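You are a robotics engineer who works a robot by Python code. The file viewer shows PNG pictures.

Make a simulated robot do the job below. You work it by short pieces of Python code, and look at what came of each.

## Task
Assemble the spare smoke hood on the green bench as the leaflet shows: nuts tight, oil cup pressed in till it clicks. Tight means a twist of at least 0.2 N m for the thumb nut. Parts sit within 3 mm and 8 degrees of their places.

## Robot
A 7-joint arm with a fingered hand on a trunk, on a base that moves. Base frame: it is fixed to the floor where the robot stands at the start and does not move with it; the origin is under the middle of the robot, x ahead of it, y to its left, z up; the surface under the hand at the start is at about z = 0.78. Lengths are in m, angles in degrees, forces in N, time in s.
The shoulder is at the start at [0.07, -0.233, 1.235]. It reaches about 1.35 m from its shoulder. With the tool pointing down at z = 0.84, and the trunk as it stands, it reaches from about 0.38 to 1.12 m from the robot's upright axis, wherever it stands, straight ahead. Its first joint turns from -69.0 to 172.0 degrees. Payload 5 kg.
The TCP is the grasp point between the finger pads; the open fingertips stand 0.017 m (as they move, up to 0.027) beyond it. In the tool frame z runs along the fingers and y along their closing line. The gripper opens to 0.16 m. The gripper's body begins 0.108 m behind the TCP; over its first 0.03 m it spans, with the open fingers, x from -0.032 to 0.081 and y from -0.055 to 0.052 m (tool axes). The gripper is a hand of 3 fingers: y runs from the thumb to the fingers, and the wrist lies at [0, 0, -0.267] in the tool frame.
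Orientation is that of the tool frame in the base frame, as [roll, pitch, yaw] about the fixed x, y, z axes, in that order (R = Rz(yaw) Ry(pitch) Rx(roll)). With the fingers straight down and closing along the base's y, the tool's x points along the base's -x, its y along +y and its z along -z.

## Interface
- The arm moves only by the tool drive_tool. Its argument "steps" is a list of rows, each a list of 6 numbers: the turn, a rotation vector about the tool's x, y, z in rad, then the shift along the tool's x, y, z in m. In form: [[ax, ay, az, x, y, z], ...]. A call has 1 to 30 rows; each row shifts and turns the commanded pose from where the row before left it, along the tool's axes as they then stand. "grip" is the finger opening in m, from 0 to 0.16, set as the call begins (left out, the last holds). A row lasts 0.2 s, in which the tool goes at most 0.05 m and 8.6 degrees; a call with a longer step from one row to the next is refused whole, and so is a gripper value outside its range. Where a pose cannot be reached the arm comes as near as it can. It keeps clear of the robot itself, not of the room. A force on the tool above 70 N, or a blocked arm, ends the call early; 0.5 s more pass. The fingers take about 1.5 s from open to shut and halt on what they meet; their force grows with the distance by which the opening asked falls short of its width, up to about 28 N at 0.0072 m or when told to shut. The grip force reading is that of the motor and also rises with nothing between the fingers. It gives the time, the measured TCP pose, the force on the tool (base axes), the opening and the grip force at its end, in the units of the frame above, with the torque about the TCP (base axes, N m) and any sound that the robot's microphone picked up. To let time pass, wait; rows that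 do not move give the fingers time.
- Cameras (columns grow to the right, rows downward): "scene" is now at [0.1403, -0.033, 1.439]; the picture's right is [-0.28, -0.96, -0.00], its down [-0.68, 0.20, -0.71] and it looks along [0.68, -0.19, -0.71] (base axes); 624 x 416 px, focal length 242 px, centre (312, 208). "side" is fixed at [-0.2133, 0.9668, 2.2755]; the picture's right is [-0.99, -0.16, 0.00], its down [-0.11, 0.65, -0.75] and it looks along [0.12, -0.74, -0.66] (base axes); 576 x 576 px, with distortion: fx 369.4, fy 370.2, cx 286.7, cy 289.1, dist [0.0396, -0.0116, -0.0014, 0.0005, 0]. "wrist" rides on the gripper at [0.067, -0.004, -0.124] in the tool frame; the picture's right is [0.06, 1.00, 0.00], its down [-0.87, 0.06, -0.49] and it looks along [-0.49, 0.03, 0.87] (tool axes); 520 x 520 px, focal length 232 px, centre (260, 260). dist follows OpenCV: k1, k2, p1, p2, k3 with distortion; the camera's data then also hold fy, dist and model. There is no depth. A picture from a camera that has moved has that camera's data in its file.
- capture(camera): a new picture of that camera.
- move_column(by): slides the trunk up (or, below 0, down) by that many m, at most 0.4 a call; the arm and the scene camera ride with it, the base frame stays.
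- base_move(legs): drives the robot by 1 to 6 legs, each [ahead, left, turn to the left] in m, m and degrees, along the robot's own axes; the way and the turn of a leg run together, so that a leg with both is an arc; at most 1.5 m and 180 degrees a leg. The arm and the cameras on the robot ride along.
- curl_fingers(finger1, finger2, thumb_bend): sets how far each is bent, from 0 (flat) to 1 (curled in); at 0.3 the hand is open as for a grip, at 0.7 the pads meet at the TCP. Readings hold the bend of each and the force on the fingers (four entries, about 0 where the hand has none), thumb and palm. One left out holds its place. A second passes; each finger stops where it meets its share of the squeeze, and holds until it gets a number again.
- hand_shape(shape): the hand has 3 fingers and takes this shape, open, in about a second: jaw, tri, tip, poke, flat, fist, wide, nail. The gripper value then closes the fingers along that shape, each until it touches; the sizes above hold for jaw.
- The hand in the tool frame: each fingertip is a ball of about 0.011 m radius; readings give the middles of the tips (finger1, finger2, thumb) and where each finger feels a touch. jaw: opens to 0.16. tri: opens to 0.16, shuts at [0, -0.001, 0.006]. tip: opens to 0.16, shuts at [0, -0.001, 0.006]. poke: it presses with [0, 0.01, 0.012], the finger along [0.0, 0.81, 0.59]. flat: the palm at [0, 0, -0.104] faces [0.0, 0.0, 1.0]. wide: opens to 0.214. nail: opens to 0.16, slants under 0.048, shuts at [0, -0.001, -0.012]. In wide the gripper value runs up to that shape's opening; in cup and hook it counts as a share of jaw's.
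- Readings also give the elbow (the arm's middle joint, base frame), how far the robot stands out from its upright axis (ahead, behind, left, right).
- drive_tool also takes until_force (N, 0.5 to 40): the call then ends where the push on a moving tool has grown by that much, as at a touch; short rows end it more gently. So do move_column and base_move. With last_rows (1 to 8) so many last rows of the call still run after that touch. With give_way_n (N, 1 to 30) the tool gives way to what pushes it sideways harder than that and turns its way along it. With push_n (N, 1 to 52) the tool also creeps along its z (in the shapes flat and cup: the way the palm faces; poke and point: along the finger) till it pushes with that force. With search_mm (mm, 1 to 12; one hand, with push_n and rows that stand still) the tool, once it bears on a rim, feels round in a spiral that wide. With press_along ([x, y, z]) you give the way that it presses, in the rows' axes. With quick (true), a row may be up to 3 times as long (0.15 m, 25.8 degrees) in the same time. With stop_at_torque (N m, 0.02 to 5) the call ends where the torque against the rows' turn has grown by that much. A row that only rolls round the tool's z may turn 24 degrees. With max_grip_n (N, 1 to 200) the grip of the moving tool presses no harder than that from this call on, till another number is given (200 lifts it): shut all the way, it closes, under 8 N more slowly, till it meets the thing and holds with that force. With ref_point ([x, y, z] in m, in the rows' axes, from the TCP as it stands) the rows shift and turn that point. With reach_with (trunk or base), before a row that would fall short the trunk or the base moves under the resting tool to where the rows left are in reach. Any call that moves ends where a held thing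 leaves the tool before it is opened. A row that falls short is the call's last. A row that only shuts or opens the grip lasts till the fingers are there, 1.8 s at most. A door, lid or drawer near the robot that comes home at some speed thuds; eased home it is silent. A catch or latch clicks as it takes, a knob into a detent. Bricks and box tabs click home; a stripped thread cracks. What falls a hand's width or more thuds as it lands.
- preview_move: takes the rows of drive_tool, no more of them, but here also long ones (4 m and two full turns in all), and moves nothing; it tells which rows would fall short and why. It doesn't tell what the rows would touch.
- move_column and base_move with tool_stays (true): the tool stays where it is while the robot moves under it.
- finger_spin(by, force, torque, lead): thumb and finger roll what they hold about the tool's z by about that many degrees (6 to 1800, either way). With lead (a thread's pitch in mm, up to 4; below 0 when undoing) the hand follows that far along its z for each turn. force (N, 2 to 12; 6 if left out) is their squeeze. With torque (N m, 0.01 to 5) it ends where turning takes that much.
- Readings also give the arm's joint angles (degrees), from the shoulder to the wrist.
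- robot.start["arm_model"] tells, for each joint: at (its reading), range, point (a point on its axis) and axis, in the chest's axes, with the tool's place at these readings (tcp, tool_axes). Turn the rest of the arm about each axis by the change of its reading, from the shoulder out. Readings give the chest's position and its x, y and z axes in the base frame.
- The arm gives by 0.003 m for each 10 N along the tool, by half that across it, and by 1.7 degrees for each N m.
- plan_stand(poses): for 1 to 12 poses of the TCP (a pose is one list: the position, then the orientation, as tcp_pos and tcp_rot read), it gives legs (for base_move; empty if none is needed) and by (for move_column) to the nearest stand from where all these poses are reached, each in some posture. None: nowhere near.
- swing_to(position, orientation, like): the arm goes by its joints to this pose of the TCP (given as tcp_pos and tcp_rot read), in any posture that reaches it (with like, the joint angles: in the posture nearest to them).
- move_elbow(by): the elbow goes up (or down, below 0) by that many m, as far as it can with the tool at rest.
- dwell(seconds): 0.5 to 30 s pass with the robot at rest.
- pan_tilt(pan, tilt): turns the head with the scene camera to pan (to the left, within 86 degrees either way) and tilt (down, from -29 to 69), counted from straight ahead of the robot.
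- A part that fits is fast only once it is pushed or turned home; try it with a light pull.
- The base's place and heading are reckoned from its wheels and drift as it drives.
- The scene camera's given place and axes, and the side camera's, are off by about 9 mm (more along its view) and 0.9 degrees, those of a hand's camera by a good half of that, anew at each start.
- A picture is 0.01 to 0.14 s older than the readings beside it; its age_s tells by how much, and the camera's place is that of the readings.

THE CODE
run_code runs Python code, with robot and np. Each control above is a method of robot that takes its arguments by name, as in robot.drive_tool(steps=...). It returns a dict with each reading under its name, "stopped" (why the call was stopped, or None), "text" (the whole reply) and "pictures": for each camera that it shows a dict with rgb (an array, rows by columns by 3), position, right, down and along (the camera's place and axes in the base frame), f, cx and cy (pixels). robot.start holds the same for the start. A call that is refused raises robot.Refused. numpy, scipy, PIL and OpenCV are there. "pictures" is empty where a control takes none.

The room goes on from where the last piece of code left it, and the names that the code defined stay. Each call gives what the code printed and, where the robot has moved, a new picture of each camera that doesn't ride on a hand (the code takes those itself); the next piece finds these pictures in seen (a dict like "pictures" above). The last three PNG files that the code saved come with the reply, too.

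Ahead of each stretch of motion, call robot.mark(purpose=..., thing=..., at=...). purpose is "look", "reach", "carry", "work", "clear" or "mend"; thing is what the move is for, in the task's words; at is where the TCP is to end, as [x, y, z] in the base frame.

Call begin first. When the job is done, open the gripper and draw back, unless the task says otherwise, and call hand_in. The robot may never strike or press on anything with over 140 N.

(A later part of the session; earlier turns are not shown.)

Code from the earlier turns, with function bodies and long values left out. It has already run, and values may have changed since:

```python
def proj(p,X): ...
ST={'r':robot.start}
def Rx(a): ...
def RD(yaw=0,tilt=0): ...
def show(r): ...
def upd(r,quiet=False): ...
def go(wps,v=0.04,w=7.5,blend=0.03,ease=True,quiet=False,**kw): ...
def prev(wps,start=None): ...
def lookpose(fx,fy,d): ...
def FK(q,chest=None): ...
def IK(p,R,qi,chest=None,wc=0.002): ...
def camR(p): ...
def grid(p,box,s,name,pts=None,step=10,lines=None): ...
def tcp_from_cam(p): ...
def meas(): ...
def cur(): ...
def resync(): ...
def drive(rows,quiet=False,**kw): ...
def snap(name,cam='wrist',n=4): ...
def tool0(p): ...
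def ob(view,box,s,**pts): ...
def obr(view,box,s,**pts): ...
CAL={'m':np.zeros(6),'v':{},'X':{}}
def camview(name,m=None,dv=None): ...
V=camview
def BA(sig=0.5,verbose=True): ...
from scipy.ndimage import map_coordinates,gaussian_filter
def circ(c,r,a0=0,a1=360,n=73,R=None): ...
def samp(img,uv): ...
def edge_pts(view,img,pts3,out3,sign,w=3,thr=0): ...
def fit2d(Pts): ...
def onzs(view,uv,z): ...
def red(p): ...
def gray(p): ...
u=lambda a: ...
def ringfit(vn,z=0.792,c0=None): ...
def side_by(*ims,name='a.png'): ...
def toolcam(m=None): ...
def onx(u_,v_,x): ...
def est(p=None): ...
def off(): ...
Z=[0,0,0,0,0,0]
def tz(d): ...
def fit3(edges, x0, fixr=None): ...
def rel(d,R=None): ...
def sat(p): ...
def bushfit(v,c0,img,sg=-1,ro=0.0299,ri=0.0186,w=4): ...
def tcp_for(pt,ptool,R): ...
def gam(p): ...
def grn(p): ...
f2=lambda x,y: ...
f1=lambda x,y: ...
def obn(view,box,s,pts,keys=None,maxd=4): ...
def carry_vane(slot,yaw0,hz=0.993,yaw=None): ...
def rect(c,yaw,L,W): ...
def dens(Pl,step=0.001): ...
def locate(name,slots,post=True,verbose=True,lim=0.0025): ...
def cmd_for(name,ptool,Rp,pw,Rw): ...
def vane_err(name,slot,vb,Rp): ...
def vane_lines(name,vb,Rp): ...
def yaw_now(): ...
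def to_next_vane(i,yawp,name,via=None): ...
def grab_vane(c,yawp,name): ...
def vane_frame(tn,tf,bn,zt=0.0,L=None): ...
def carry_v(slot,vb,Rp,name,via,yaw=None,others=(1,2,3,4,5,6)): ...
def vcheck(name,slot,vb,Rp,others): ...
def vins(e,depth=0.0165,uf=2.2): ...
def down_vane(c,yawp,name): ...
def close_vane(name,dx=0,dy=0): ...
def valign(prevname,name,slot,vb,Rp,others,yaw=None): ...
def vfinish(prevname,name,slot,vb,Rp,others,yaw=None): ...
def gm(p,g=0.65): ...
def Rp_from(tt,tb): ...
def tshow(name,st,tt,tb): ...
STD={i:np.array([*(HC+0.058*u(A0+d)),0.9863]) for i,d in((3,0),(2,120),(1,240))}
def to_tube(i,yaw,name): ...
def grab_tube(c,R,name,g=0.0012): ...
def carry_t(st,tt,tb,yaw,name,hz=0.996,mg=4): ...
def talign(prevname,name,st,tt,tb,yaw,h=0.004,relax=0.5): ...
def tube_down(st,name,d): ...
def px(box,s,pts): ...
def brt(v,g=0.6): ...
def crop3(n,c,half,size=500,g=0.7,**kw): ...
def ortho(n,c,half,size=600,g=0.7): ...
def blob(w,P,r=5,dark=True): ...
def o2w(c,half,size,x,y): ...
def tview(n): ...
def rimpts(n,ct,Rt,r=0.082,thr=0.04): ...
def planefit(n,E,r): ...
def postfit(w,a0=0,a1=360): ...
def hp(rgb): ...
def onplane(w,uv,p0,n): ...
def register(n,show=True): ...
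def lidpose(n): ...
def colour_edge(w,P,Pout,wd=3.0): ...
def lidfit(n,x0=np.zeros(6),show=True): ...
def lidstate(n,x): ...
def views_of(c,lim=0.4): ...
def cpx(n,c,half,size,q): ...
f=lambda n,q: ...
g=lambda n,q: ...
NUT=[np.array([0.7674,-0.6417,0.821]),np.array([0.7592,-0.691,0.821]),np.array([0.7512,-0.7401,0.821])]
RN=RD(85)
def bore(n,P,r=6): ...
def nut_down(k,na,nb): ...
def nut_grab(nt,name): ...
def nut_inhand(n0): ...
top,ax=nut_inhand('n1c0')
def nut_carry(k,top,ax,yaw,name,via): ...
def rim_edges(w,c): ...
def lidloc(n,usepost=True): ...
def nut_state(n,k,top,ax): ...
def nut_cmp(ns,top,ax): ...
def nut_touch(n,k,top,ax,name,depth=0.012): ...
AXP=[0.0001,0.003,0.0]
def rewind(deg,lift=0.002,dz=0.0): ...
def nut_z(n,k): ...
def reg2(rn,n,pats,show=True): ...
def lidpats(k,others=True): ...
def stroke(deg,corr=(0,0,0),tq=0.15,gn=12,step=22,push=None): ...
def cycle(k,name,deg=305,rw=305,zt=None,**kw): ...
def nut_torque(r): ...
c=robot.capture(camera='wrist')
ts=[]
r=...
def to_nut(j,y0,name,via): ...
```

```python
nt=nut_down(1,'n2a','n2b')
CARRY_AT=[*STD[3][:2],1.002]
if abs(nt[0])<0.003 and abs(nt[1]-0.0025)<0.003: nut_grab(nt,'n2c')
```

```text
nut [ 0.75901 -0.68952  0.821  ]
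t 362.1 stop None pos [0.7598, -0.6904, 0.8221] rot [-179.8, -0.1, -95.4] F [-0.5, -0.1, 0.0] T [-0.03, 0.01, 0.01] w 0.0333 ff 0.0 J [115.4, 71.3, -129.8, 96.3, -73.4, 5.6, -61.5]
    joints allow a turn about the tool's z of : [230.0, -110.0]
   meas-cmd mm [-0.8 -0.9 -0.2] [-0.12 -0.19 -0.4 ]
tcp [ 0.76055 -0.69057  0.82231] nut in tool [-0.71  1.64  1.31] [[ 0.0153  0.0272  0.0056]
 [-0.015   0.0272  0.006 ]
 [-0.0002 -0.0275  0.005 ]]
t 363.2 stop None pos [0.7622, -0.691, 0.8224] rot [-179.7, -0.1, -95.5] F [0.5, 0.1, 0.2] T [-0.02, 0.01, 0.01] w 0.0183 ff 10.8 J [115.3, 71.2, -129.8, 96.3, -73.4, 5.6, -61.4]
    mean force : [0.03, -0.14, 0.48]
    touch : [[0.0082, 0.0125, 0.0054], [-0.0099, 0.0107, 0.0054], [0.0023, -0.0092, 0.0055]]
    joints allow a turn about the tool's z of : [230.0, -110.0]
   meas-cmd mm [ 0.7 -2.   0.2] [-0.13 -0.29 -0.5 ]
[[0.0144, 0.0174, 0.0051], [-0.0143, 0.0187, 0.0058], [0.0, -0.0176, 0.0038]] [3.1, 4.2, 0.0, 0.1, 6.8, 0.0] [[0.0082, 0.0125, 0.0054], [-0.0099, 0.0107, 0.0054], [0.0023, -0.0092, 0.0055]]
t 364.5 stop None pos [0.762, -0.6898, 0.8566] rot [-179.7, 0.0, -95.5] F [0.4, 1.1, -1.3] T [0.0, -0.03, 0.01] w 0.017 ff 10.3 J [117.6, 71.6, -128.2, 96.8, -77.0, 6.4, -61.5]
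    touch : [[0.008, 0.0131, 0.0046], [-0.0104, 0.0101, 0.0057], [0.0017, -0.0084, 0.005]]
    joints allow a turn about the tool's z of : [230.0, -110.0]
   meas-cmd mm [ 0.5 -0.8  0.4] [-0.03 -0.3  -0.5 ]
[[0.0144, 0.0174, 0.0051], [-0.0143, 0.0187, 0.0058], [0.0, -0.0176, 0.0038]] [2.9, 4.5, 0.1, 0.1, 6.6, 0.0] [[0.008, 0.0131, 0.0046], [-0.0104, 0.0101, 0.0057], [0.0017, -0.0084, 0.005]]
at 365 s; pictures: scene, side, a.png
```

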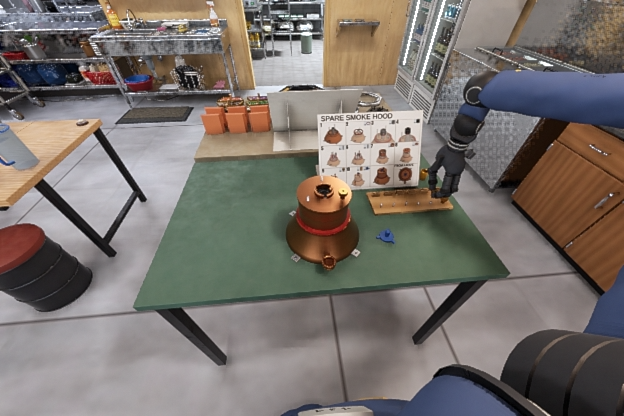

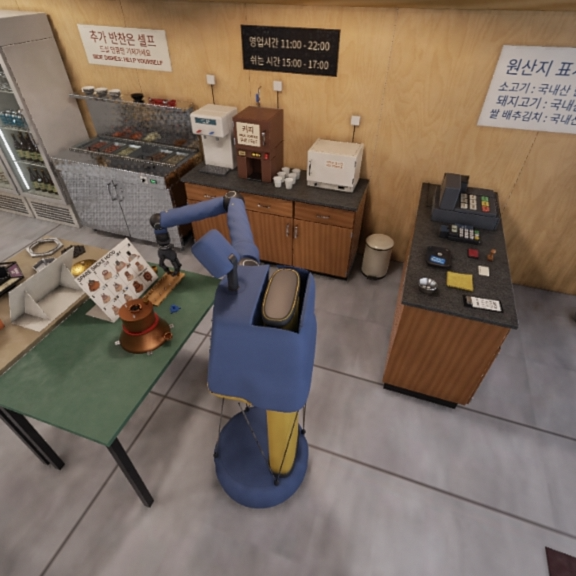

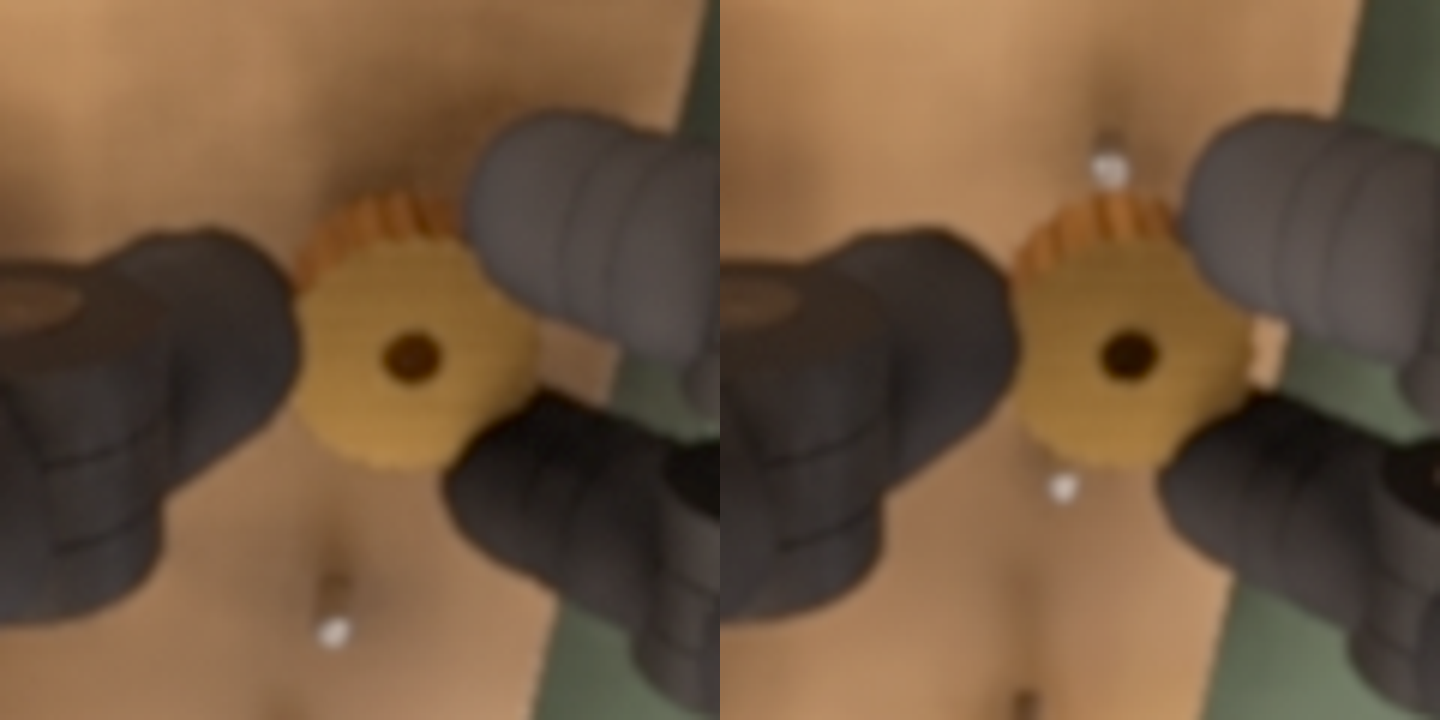

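```python
def knurl_slope(n,top,show=True):
    tv=tview(n);a=tv['rgb'].astype(float);g=a[...,0]+a[...,1];g=g-gaussian_filter(g,(0.1,2.5))
    ang=np.radians(np.linspace(-42,22,120));zs=np.linspace(0.0025,0.0095,10);best=[]
    for ty in np.linspace(-0.25,0.25,51):
        P=top+np.stack([np.outer(np.ones(10),0.013*np.cos(ang)),np.outer(np.ones(10),0.013*np.sin(ang))+ty*zs[:,None],np.outer(zs,np.ones(120))-ty*0.013*np.sin(ang)],-1)
        S=samp(g,proj(tv,P.reshape(-1,3))).reshape(10,120);best.append((S.mean(0).var()/S.var(),ty))
    b=np.array(best);j=b[:,0].argmax();return b[j]
top2,ax2=nut_inhand('n2c0');print(top2,ax2)
for n,t_ in [('n1b',np.array([-0.0005,0.0034,0.0006])),('n1c0',top),('n1c',top),('n2b',nt),('n2c0',top2),('n2c',top2)]: print(n,knurl_slope(n,t_))
nut_cmp(['n2b','n2c0','n2c'],top2,ax2)
```

```text
[-0.00136  0.00457  0.00127] [-0.00133  0.00507  0.99999]
n1b [0.9728 0.    ]
n1c0 [ 0.91652 -0.05   ]
n1c [0.90839 0.02   ]
n2b [0.9108 0.02  ]
n2c0 [ 0.91738 -0.07   ]
n2c [ 0.92576 -0.05   ]
at 365 s; pictures: a.png
```

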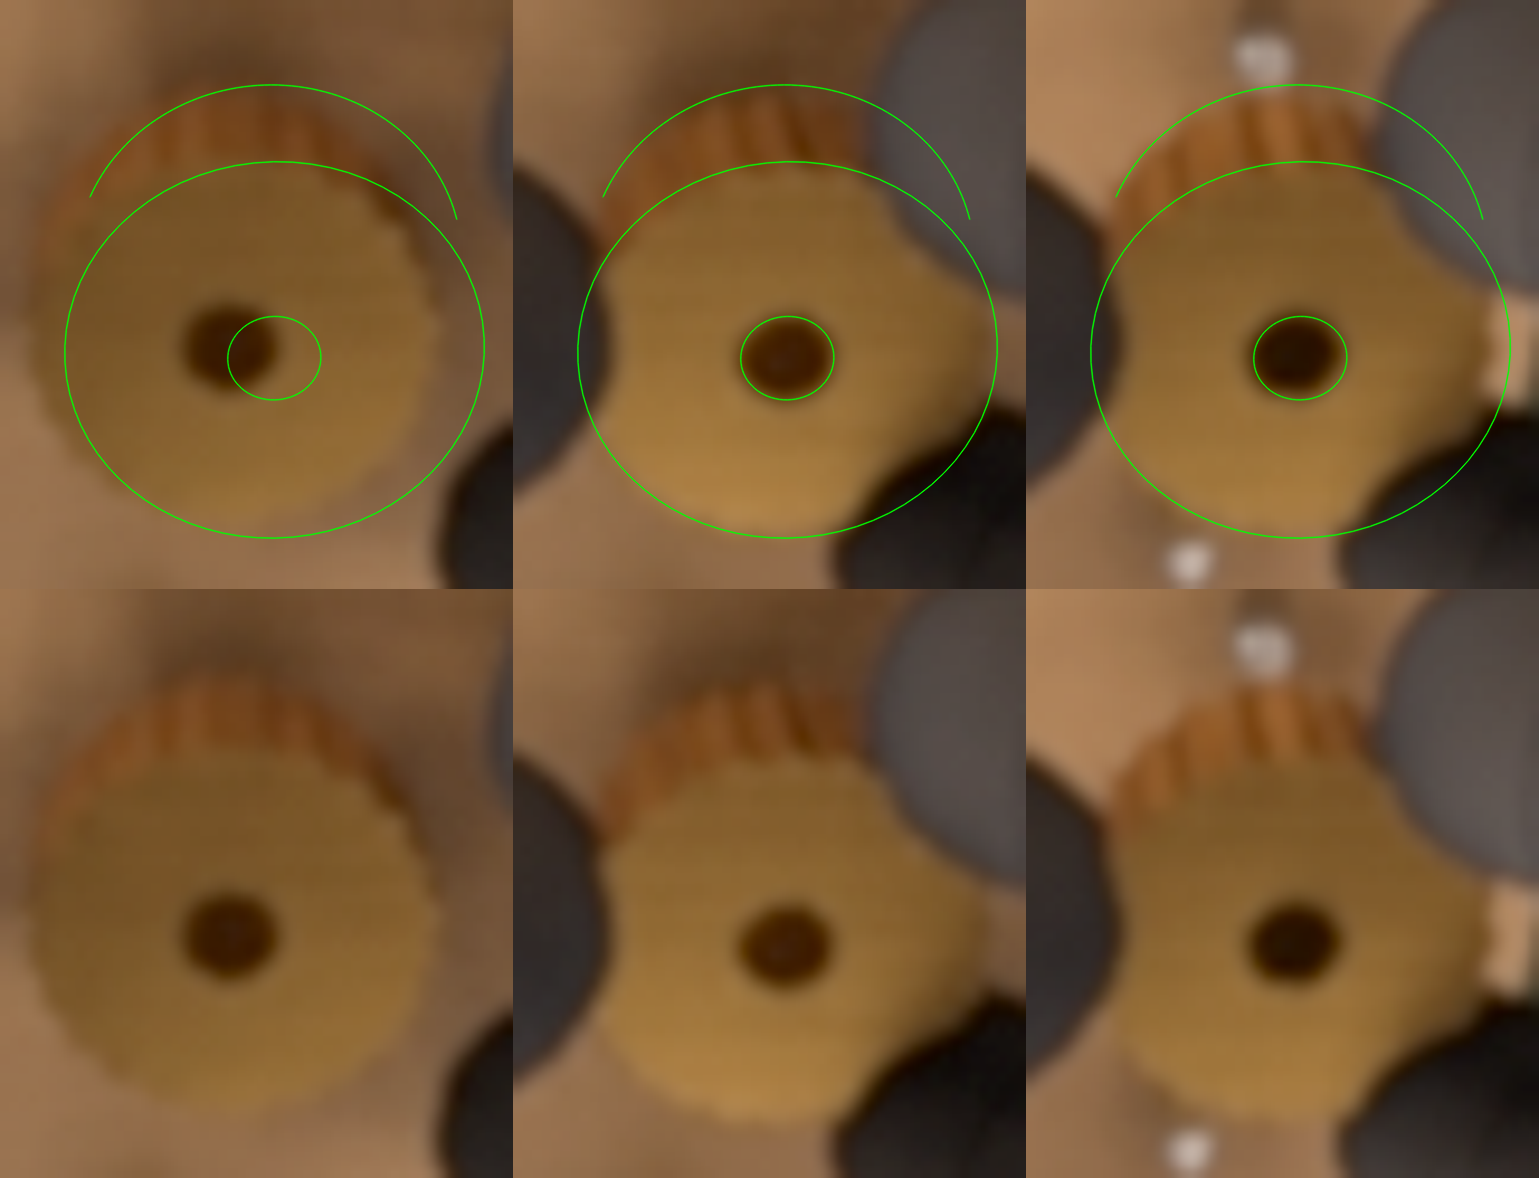

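```python
top2=top2+[0.0001,-0.0002,0];ax2=np.array([-0.01,-0.05,1.]);ax2/=np.linalg.norm(ax2)
nut_carry(3,top2,ax2,228,'n2d',[((0.772,-0.60,0.95),0.28),((0.797,-0.40,1.04),0.70)])
lidloc('n2d',False);print(knurl_slope('n2d',top2))
import shutil;shutil.copy('a.png','b.png')
d=nut_state('n2d',3,top2,ax2)
```

```text
t 368.7 stop None pos [0.7993, -0.2504, 1.0249] rot [179.8, 0.3, 47.8] F [-0.6, -0.7, -0.8] T [0.02, -0.01, 0.01] w 0.017 ff 9.5 J [126.6, 37.5, -122.5, 112.9, -71.5, 22.3, -157.2]
    touch : [[0.0077, 0.0135, 0.0046], [-0.0103, 0.0111, 0.0049], [0.0021, -0.0091, 0.0049]]
    joints allow a turn about the tool's z of : [330.0, -10.0]
   meas-cmd mm [-0.6  1.3 -0.6] [-0.36  0.05 -0.2 ]
[[0.0144, 0.0174, 0.0051], [-0.0143, 0.0187, 0.0058], [0.0, -0.0176, 0.0038]] [3.1, 4.3, 0.0, 0.0, 6.7, 0.1] [[0.0077, 0.0135, 0.0046], [-0.0103, 0.0111, 0.0049], [0.0021, -0.0091, 0.0049]]
[ 0.79897 -0.25037  1.02571]
lidloc n2d [ 1.   -0.36  0.43] 41 0.29
[ 0.51931 -0.16   ]
nut bottom - stud top mm [-0.02  0.78 11.63] axis [-0.0451  0.0202 -0.9988]
at 369 s; pictures: scene, side, b.png, a.png
```

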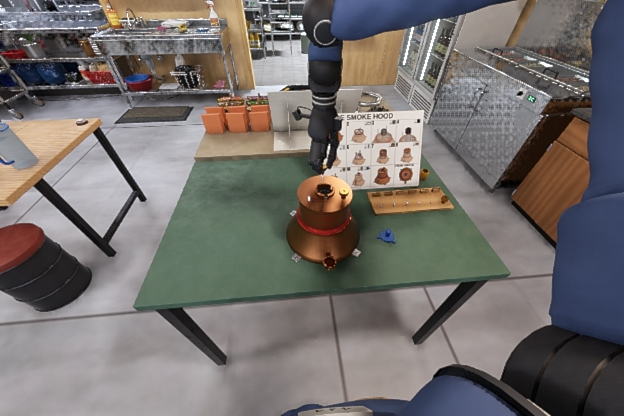

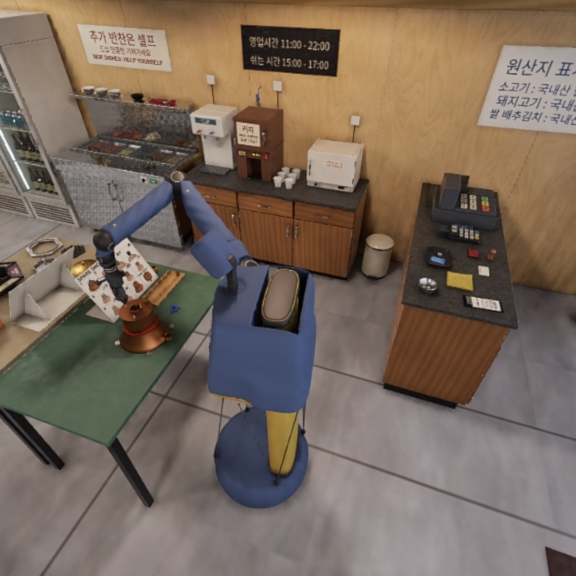

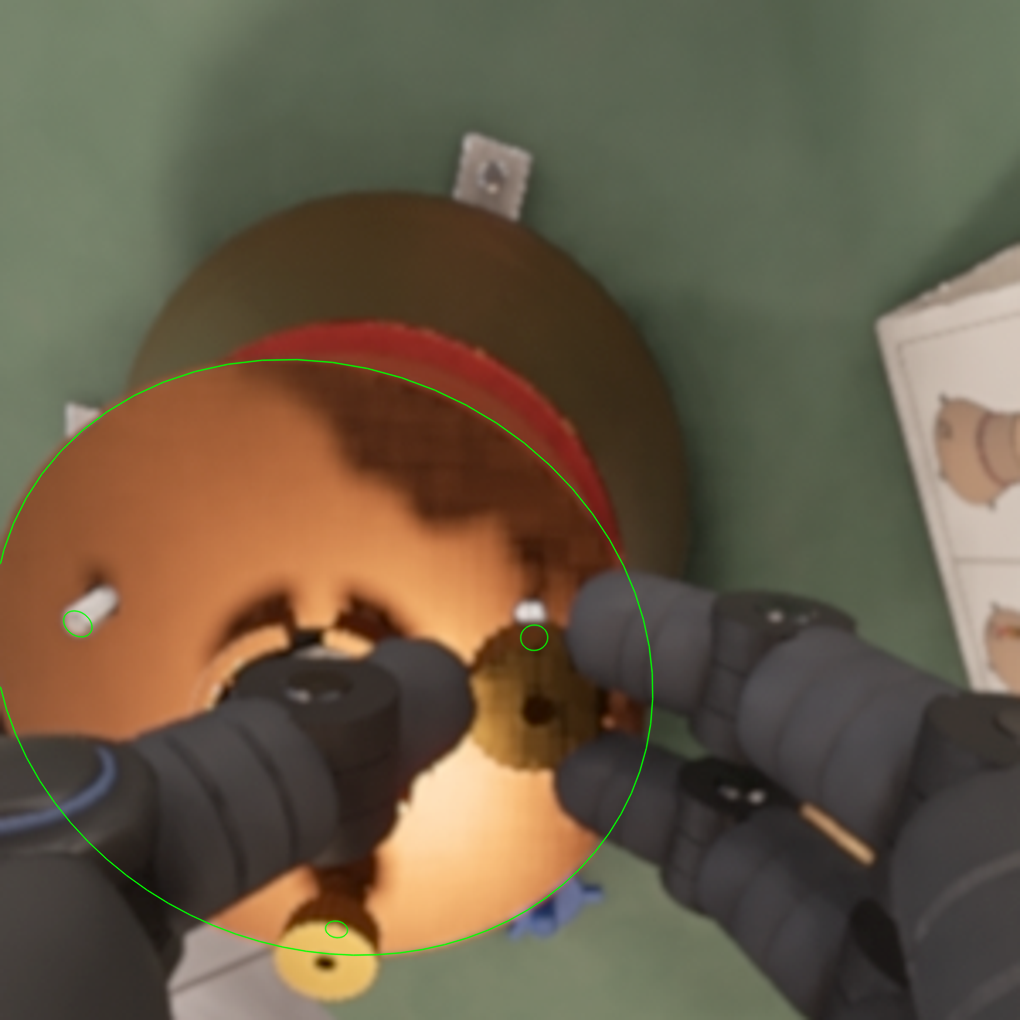

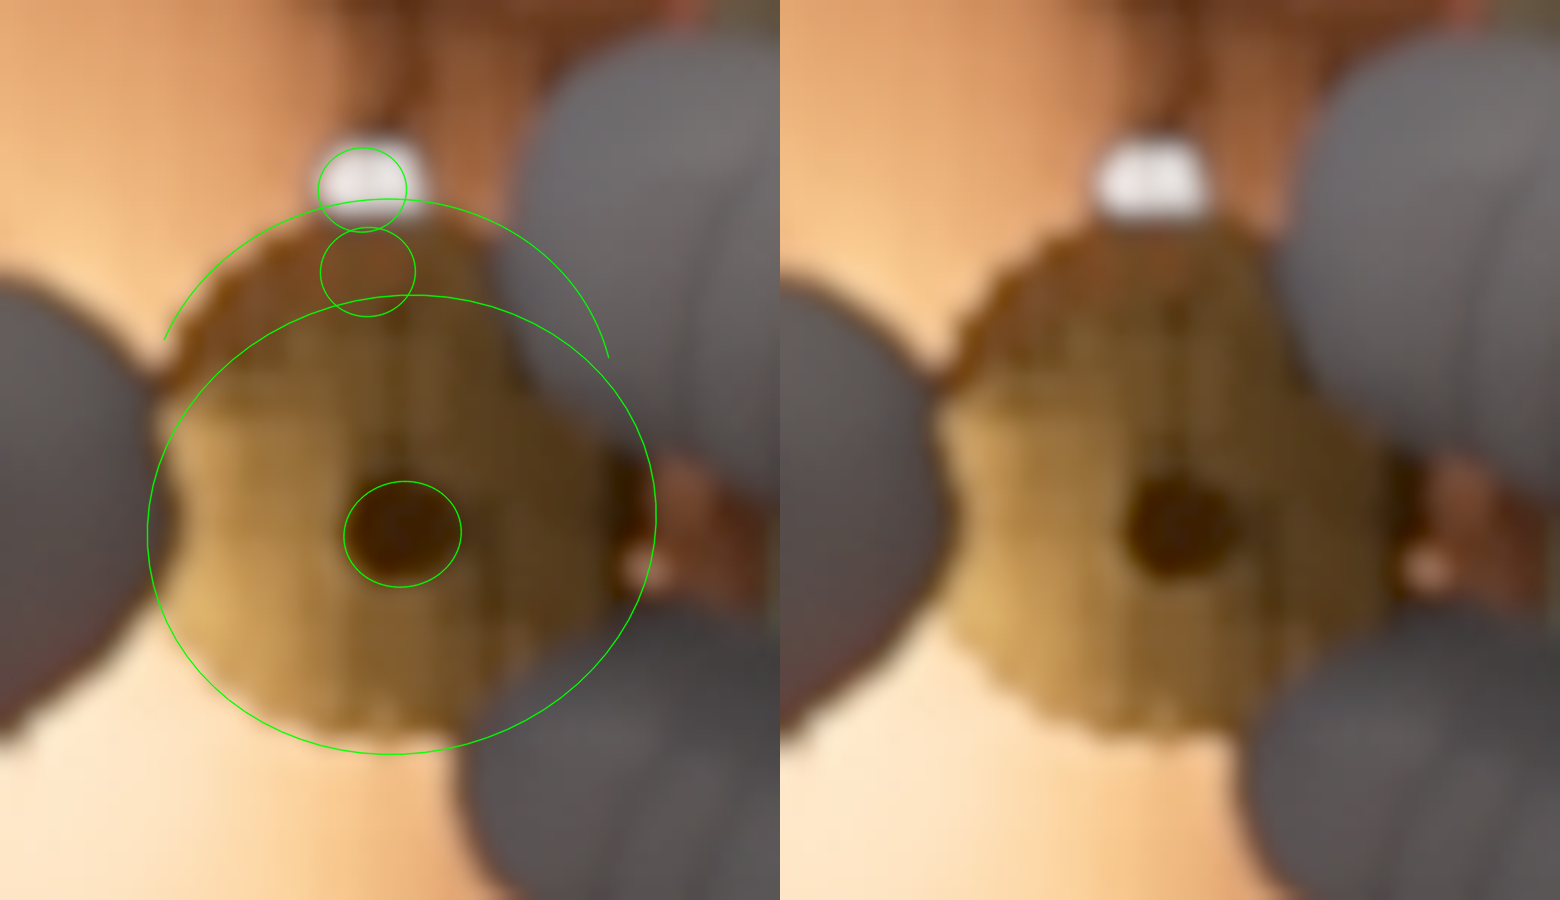

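```python
def nut_on(n,k,top,ax,name,uf=3.0):
    v=V(n);t,R=v['tool'];d=t+R@(top+ax*0.027)-STD[k];c=cur()[0];print(d)
    lean=R@(ax*0.027);lean[2]=0
    p1=c-d+[0,0,0.003]
    go([(p1,None)],v=0.004,ease=False,quiet=True)
    r=go([(p1-[0,0,0.005],None),(p1-[0,0,0.011]+lean,None),(p1-[0,0,0.02]+lean,None)],v=0.0025,ease=False,blend=0,until_force=uf)
    print(r['fingertips'],r['finger forces'],r.get('touch'))
    snap(name,n=6);lidloc(name,False);return nut_state(name,k,top,np.array([0,0,1.]))
R=V('n2d')['tool'][1];CAL['v']['n2d'][:3]-=R@np.array([0,0.0005,0])
top2=top2+[0.0004,-0.0001,0]
d=nut_on('n2d',3,top2,ax2,'n2e')
```

```text
[-0.0002   0.00148  0.01162]
t 371.6 stop stopped in row 7: the force on the tool changed by as much as was asked; the commanded pose now lies on the row's line, as far along as the tool got pos [0.7987, -0.2522, 1.0038] rot [179.9, 0.3, 47.7] F [-3.3, 2.3, -1.8] T [-0.01, -0.03, 0.02] w 0.017 ff 9.7 J [124.8, 37.8, -122.9, 113.2, -70.6, 20.5, -156.9]
    touch : [[0.0083, 0.011, 0.0049], [-0.0101, 0.0096, 0.0056], [0.0011, -0.0099, 0.004]]
    joints allow a turn about the tool's z of : [330.0, -20.0]
    stopped in row 7 : the force on the tool changed by as much as was asked; the commanded pose now lies on the row's line, as far along as the tool got
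[[0.0149, 0.0175, 0.0053], [-0.0151, 0.0165, 0.0055], [0.0001, -0.0194, 0.0037]] [2.3, 3.6, 0.1, 0.0, 8.1, 0.1] [[0.0083, 0.011, 0.0049], [-0.0101, 0.0096, 0.0056], [0.0011, -0.0099, 0.004]]
lidloc n2e [ 0.39 -0.64 -0.21] 61 0.22
nut bottom - stud top mm [  1.    -1.64 -11.56] axis [-0.0013 -0.0048 -1.    ]
at 372 s; pictures: scene, side, a.png
```

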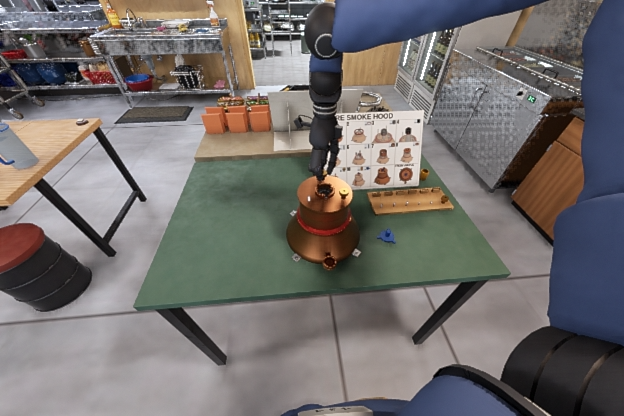

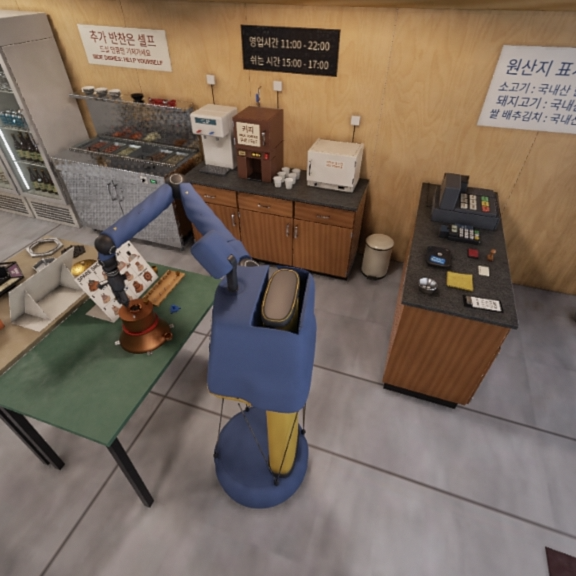

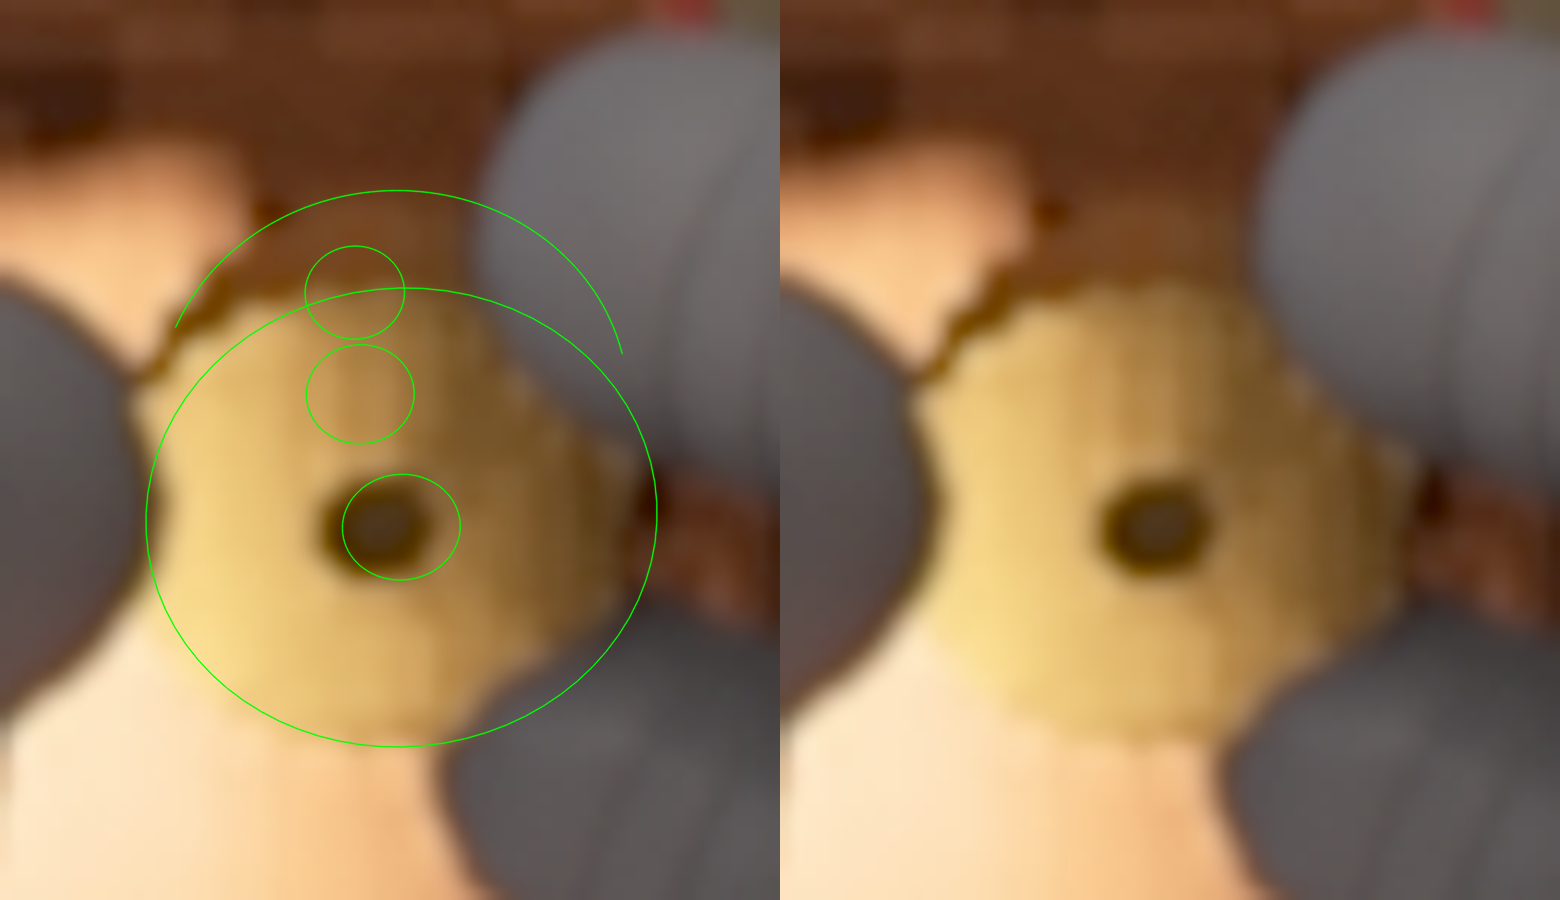

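```python
robot.mark(purpose='work',thing='thumb nut',at=[*STD[3][:2],0.999])
def first_stroke(deg):
    R=cur()[1];F=np.array(ST['r']['wrist_force']);s=R.T@np.array([F[0],F[1],0])*0.00018
    n=int(np.ceil((deg-20)/22));a=[(deg-20)/n]*n+[12]
    return drive([[0,0,np.radians(8),float(s[0]),float(s[1]),0.0012]]+[[0,0,np.radians(x),0,0,0] for x in a],ref_point=AXP,stop_at_torque=0.15)
def cycle(k,name,zt,deg=312,rw=312,usepost=False,**kw):
    r=rewind(rw,lift=0.002,dz=0.0)
    snap(name,n=4);lidloc(name,usepost);zz=nut_z(name,k);v=V(name);t,R=v['tool']
    P=bore(name,np.array([*STD[k][:2],zt]),8);s=((P+np.array([*STD[k][:2],zt]))/2-t)@R
    corr=np.clip([s[0]-0.0001,s[1]-0.003,s[2]+0.0005],-0.003,0.003)*np.array([0.7,0.7,0.8]);print('corr',corr*1000)
    return stroke(deg,[float(x) for x in corr],**kw)
r=first_stroke(312)
if not r['stopped']: r=cycle(3,'n2f',1.001)
v=V('n2f');grid(brt(v,0.7),(200,180,340,320),6,'a.png',lines=[proj(v,circ([*STD[3][:2],1.001],0.013))]);
```

```text
t 375.3 stop None pos [0.7967, -0.2552, 1.0036] rot [-179.8, -0.1, 95.6] F [-3.2, 2.8, -1.8] T [0.01, -0.02, 0.03] w 0.0175 ff 10.3 J [121.4, 39.9, -117.9, 113.1, -74.5, 18.9, 154.3]
    touch : [[0.0081, 0.0131, 0.0063], [-0.0098, 0.0113, 0.0054], [0.0014, -0.0094, 0.0036]]
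    joints allow a turn about the tool's z of : [20.0, -330.0]
t 380.1 stop None pos [0.7981, -0.2535, 1.001] rot [-180.0, -0.1, 47.8] F [0.6, 0.1, -0.1] T [-0.04, 0.0, 0.02] w 0.0301 ff 0.1 J [136.2, 29.9, -141.5, 114.7, -52.6, 25.5, -152.6]
    joints allow a turn about the tool's z of : [330.0, -20.0]
lidloc n2f [ 0.35 -0.21 -0.49] 81 0.37
n2f nut top z 1.0079 side [-0.12  0.08  0.  ] stud in tool [-0.3   3.01 -6.  ] tcp [ 0.79913 -0.25258  1.00189]
corr [-1.53207  0.11951  1.11321]
grip 0.0172 8.3 [[0.0082, 0.014, 0.0057], [-0.0104, 0.0097, 0.0067], [0.002, -0.0097, 0.0057]] [-0.4, 0.0, 0.1] [0.0, 0.01, 0.01] [0.7988, -0.2539, 1.0028]
t 384.9 stop None pos [0.7966, -0.257, 1.0023] rot [179.9, 0.0, 95.9] F [-0.8, 2.3, 0.3] T [0.01, 0.01, 0.01] w 0.0153 ff 7.8 J [121.0, 40.1, -117.4, 113.4, -75.0, 18.4, 154.1]
    touch : [[0.0092, 0.0138, 0.0057], [-0.0101, 0.011, 0.0051], [0.0008, -0.0079, 0.004]]
    joints allow a turn about the tool's z of : [20.0, -330.0]
at 385 s; pictures: scene, side, a.png
```

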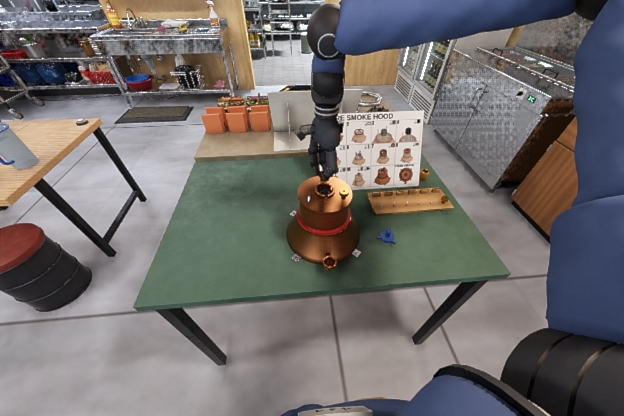

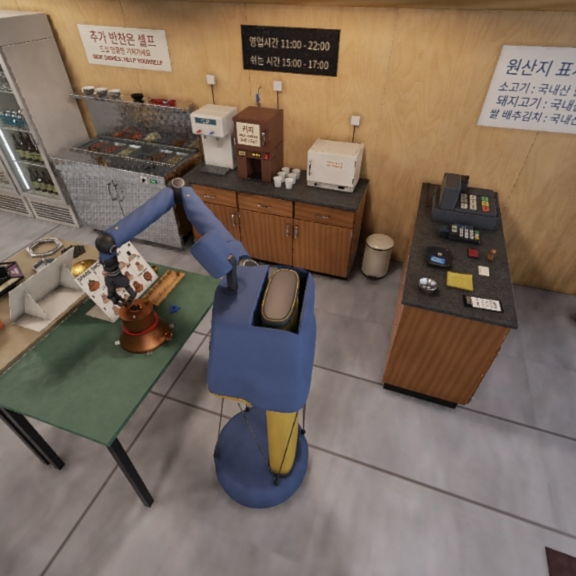

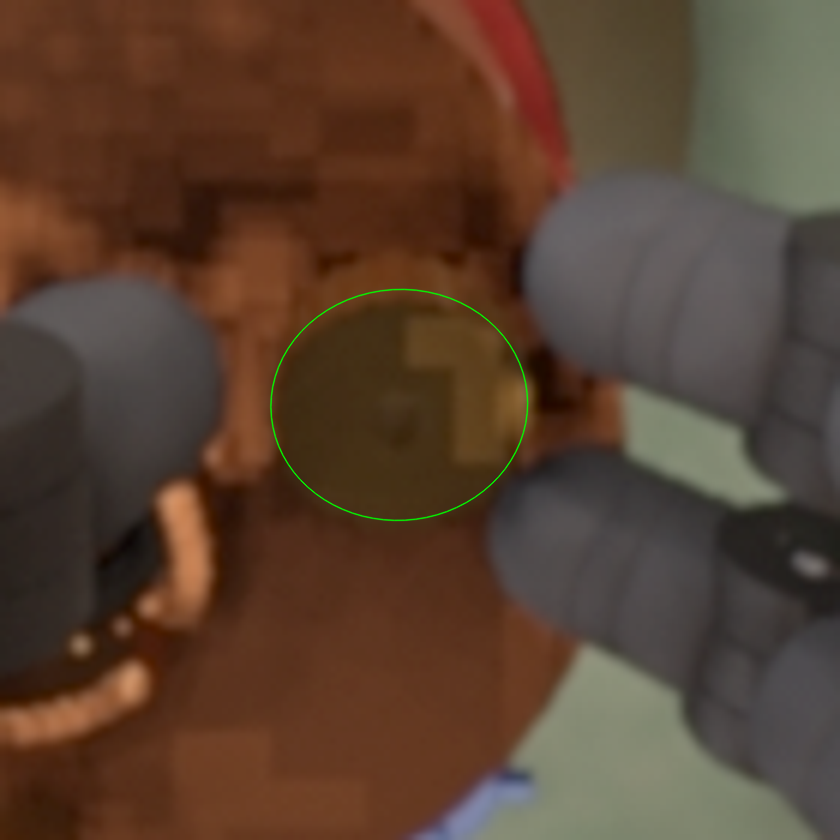

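```python
def cycle(k,name,zt,deg=312,rw=312,usepost=False,**kw):
    r=rewind(rw,lift=0.002,dz=0.0)
    snap(name,n=4);lidloc(name,usepost);v=V(name);t,R=v['tool']
    s=(np.array([*STD[k][:2],zt])-t)@R
    corr=np.clip([s[0]-0.0001,s[1]-0.003,s[2]+0.0005],-0.003,0.003)*np.array([0.7,0.7,0.8]);print('corr',corr*1000)
    return stroke(deg,[float(x) for x in corr],**kw)
names=[]
for nm,zt in [('n2g',1.0004),('n2h',0.9998)]:
    r=cycle(3,nm,zt);names.append((nm,zt))
    if r['stopped']: break
side_by(*[grid(brt(V(n),0.6),(215,190,315,290),7,None,lines=[proj(V(n),circ([*STD[3][:2],1.001],0.013))]) for n,z_ in names])
```

```text
t 389.8 stop None pos [0.7981, -0.2538, 1.0023] rot [179.8, -0.1, 47.9] F [-1.0, 0.2, 0.6] T [0.0, 0.02, 0.0] w 0.0288 ff 0.1 J [137.5, 28.8, -143.7, 115.1, -50.1, 25.8, -152.0]
    joints allow a turn about the tool's z of : [330.0, -20.0]
lidloc n2g [-0.29  0.11  0.07] 85 0.31
corr [0.98998 0.42935 1.89617]
grip 0.0171 11.4 [[0.0079, 0.0131, 0.0059], [-0.0106, 0.01, 0.0064], [0.0029, -0.0092, 0.0052]] [0.4, -0.7, 0.0] [0.03, 0.03, -0.03] [0.7986, -0.2534, 1.001]
t 394.5 stop None pos [0.797, -0.2558, 0.9992] rot [-179.8, 0.1, 95.8] F [-3.9, 4.1, -0.9] T [0.03, -0.03, 0.03] w 0.0159 ff 12.1 J [122.0, 39.4, -118.9, 113.0, -74.0, 19.3, 154.2]
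    touch : [[0.0086, 0.0123, 0.0058], [-0.0105, 0.01, 0.0051], [0.0006, -0.0094, 0.004]]
    joints allow a turn about the tool's z of : [20.0, -330.0]
t 399.7 stop None pos [0.7978, -0.2549, 1.0017] rot [-179.8, 0.1, 47.9] F [-1.7, -1.5, 4.3] T [0.04, 0.13, 0.02] w 0.03 ff 0.0 J [136.9, 29.3, -142.9, 114.8, -51.1, 25.9, -152.6]
    touch : [None, None, [-0.0061, -0.0304, 0.019]]
    joints allow a turn about the tool's z of : [330.0, -20.0]
lidloc n2h [ 0.89 -0.07 -0.36] 84 0.3
corr [ 0.64535 -0.40434  1.51567]
grip 0.0146 9.4 [[0.0079, 0.0118, 0.006], [-0.0093, 0.0098, 0.0064], [0.0014, -0.0104, 0.0042]] [1.1, -1.8, 0.3] [-0.01, -0.02, -0.01] [0.799, -0.2538, 0.9979]
t 405.1 stop None pos [0.7977, -0.2558, 0.9983] rot [-180.0, 0.1, 96.0] F [2.9, -1.3, 0.2] T [0.01, -0.03, 0.02] w 0.0147 ff 9.3 J [121.4, 39.7, -117.9, 113.2, -74.5, 18.7, 154.2]
    touch : [[0.0086, 0.0113, 0.0061], [-0.0107, 0.0096, 0.0063], [0.0014, -0.009, 0.0039]]
    joints allow a turn about the tool's z of : [20.0, -330.0]
at 405 s; pictures: scene, side, a.png
```

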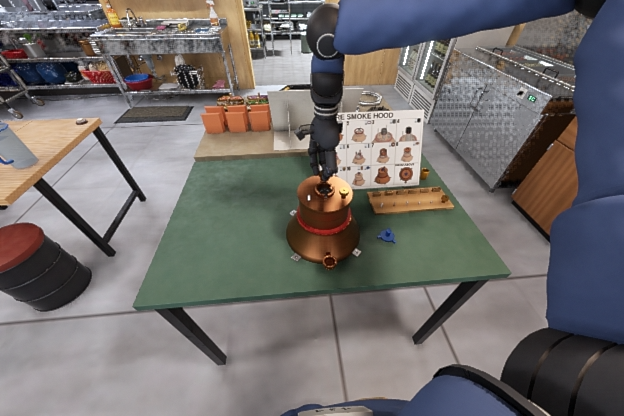

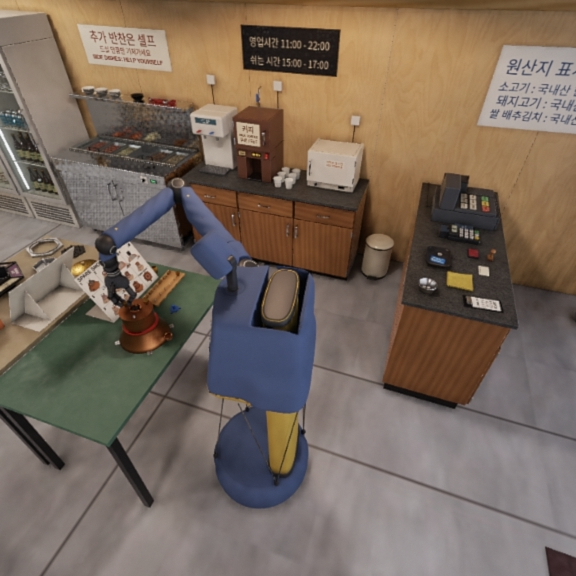

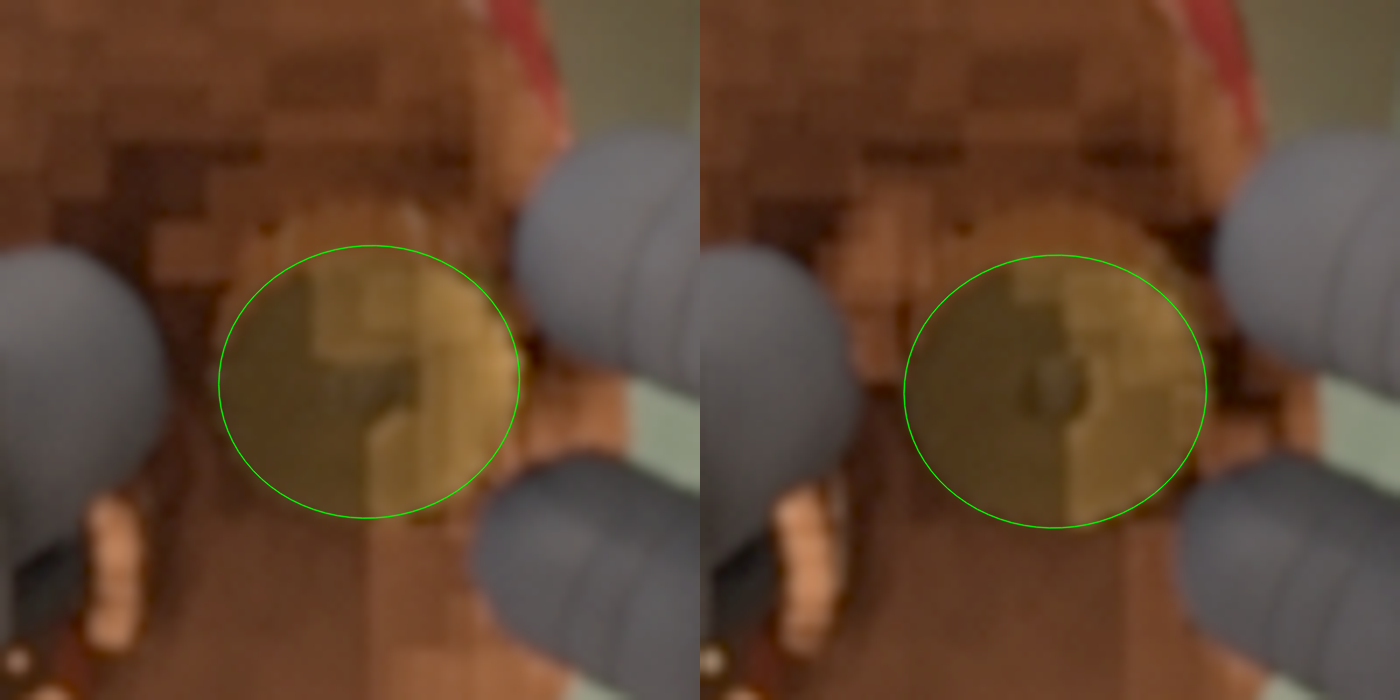

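```python
def cycle(k,name,zt,deg=312,rw=312,usepost=False,**kw):
    z=meas()[0][2];up=float(np.clip(1.0045-z,0.001,0.007))
    r=rewind(rw,lift=up,dz=-up+0.0005)
    snap(name,n=4);lidloc(name,usepost);v=V(name);t,R=v['tool']
    s=(np.array([*STD[k][:2],zt])-t)@R
    corr=np.clip([s[0]-0.0001,s[1]-0.003,s[2]],-0.005,0.005)*np.array([0.7,0.7,0.85]);print('corr',corr*1000)
    return stroke(deg,[float(x) for x in corr],**kw)
r=cycle(3,'n2i',0.9998,gn=14)
print(nut_torque(r))
side_by(*[grid(brt(V(n),0.6),(215,190,315,290),7,None,lines=[proj(V(n),circ([*STD[3][:2],1.001],0.013))]) for n in ['n2h','n2i']])
```

```text
t 410.5 stop None pos [0.7991, -0.2546, 1.0051] rot [-179.9, 0.0, 48.0] F [-0.6, 0.3, -0.4] T [-0.01, 0.0, 0.01] w 0.0284 ff 0.0 J [136.5, 29.6, -141.7, 114.5, -52.4, 26.0, -152.8]
    joints allow a turn about the tool's z of : [330.0, -20.0]
lidloc n2i [ 0.49  0.74 -1.41] 86 0.35
corr [-0.64489 -0.39962  3.67035]
grip 0.0155 9.5 [[0.008, 0.011, 0.006], [-0.0105, 0.0081, 0.006], [0.0007, -0.0104, 0.004]] [-0.2, 0.2, -0.4] [0.0, -0.02, 0.0] [0.7985, -0.2545, 1.0007]
t 415.0 stop stopped in row 15: the torque grew by the amount asked; the commanded pose is now the measured one pos [0.798, -0.2574, 1.0007] rot [179.8, 0.1, 143.7] F [-5.6, 3.6, 0.6] T [0.03, -0.01, -0.09] w 0.0138 ff 13.9 J [119.4, 40.7, -114.7, 113.0, -77.0, 17.9, 105.7]
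    touch : [[0.0081, 0.0103, 0.0066], [-0.0114, 0.0102, 0.0073], [-0.0016, -0.0105, 0.0049]]
    joints allow a turn about the tool's z of : [60.0, -280.0]
    stopped in row 15 : the torque grew by the amount asked; the commanded pose is now the measured one
-0.10997461673300044
at 415 s; pictures: scene, side, a.png
```

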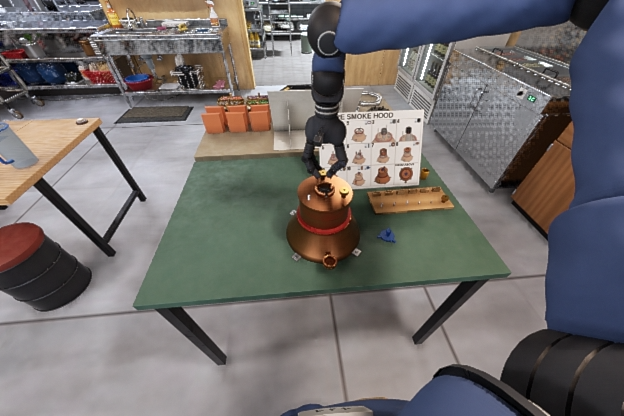

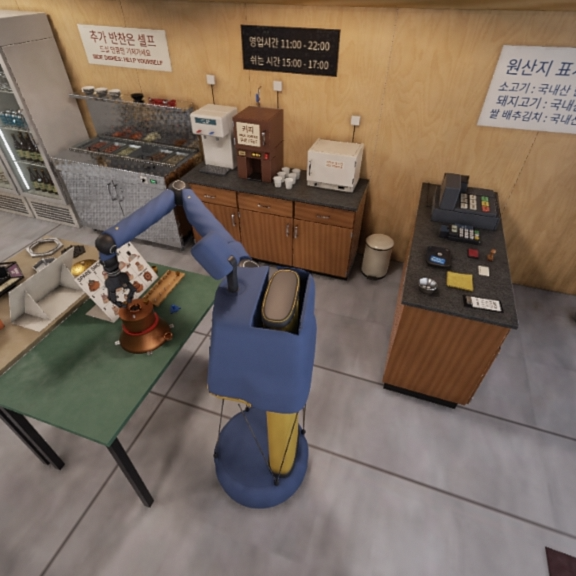

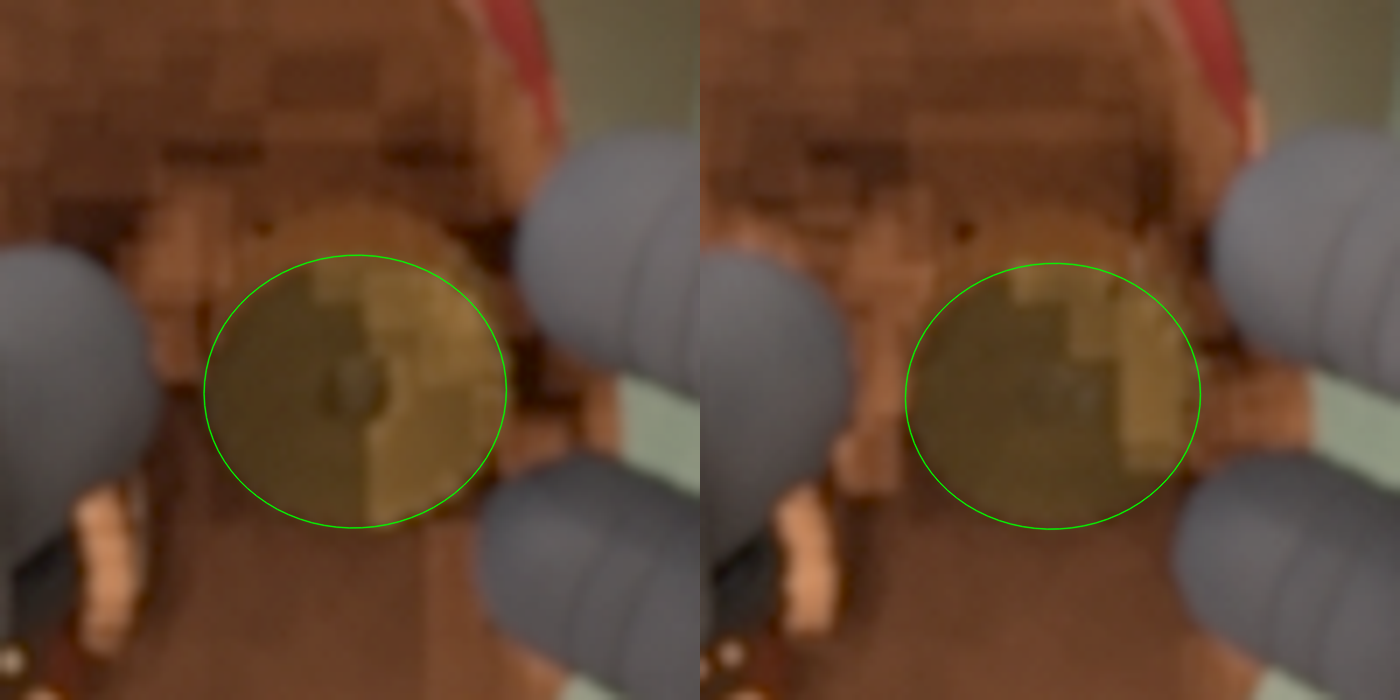

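```python
def snug(target=0.28,maxdeg=45):
    r=ST['r'];T0=nut_torque(r);R=cur()[1];F=np.array(r['wrist_force']);s=R.T@np.array([F[0],F[1],0])*0.00015
    n=int(maxdeg/2.5)
    rows=[[0,0,np.radians(2.5),float(s[0]),float(s[1]),0]]+[[0,0,np.radians(2.5),0,0,0]]*(n-1)
    r=drive(rows,ref_point=AXP,stop_at_torque=float(max(0.03,target-T0)),grip=0.0,max_grip_n=20)
    print('torque',nut_torque(r),r['finger forces'],[(k,r[k]) for k in r if 'sound' in k or 'hear' in k]);return r
r=snug(0.25)
```

```text
t 419.9 stop stopped in row 14: the torque grew by the amount asked; the commanded pose is now the measured one pos [0.7958, -0.2526, 1.0008] rot [179.6, -0.2, 113.1] F [-2.0, 2.0, 0.9] T [0.02, 0.03, 0.24] w 0.0124 ff 19.8 J [122.5, 39.4, -119.3, 113.6, -73.0, 19.1, 137.5]
    touch : [[0.0075, 0.0077, 0.0052], [-0.0104, 0.0141, 0.0073], [0.0001, -0.0086, 0.0036]]
    joints allow a turn about the tool's z of : [30.0, -310.0]
    stopped in row 14 : the torque grew by the amount asked; the commanded pose is now the measured one
torque 0.23202182106737038 [18.5, 17.0, 0.0, 0.0, 19.1, 0.1] []
at 420 s; pictures: scene, side
```

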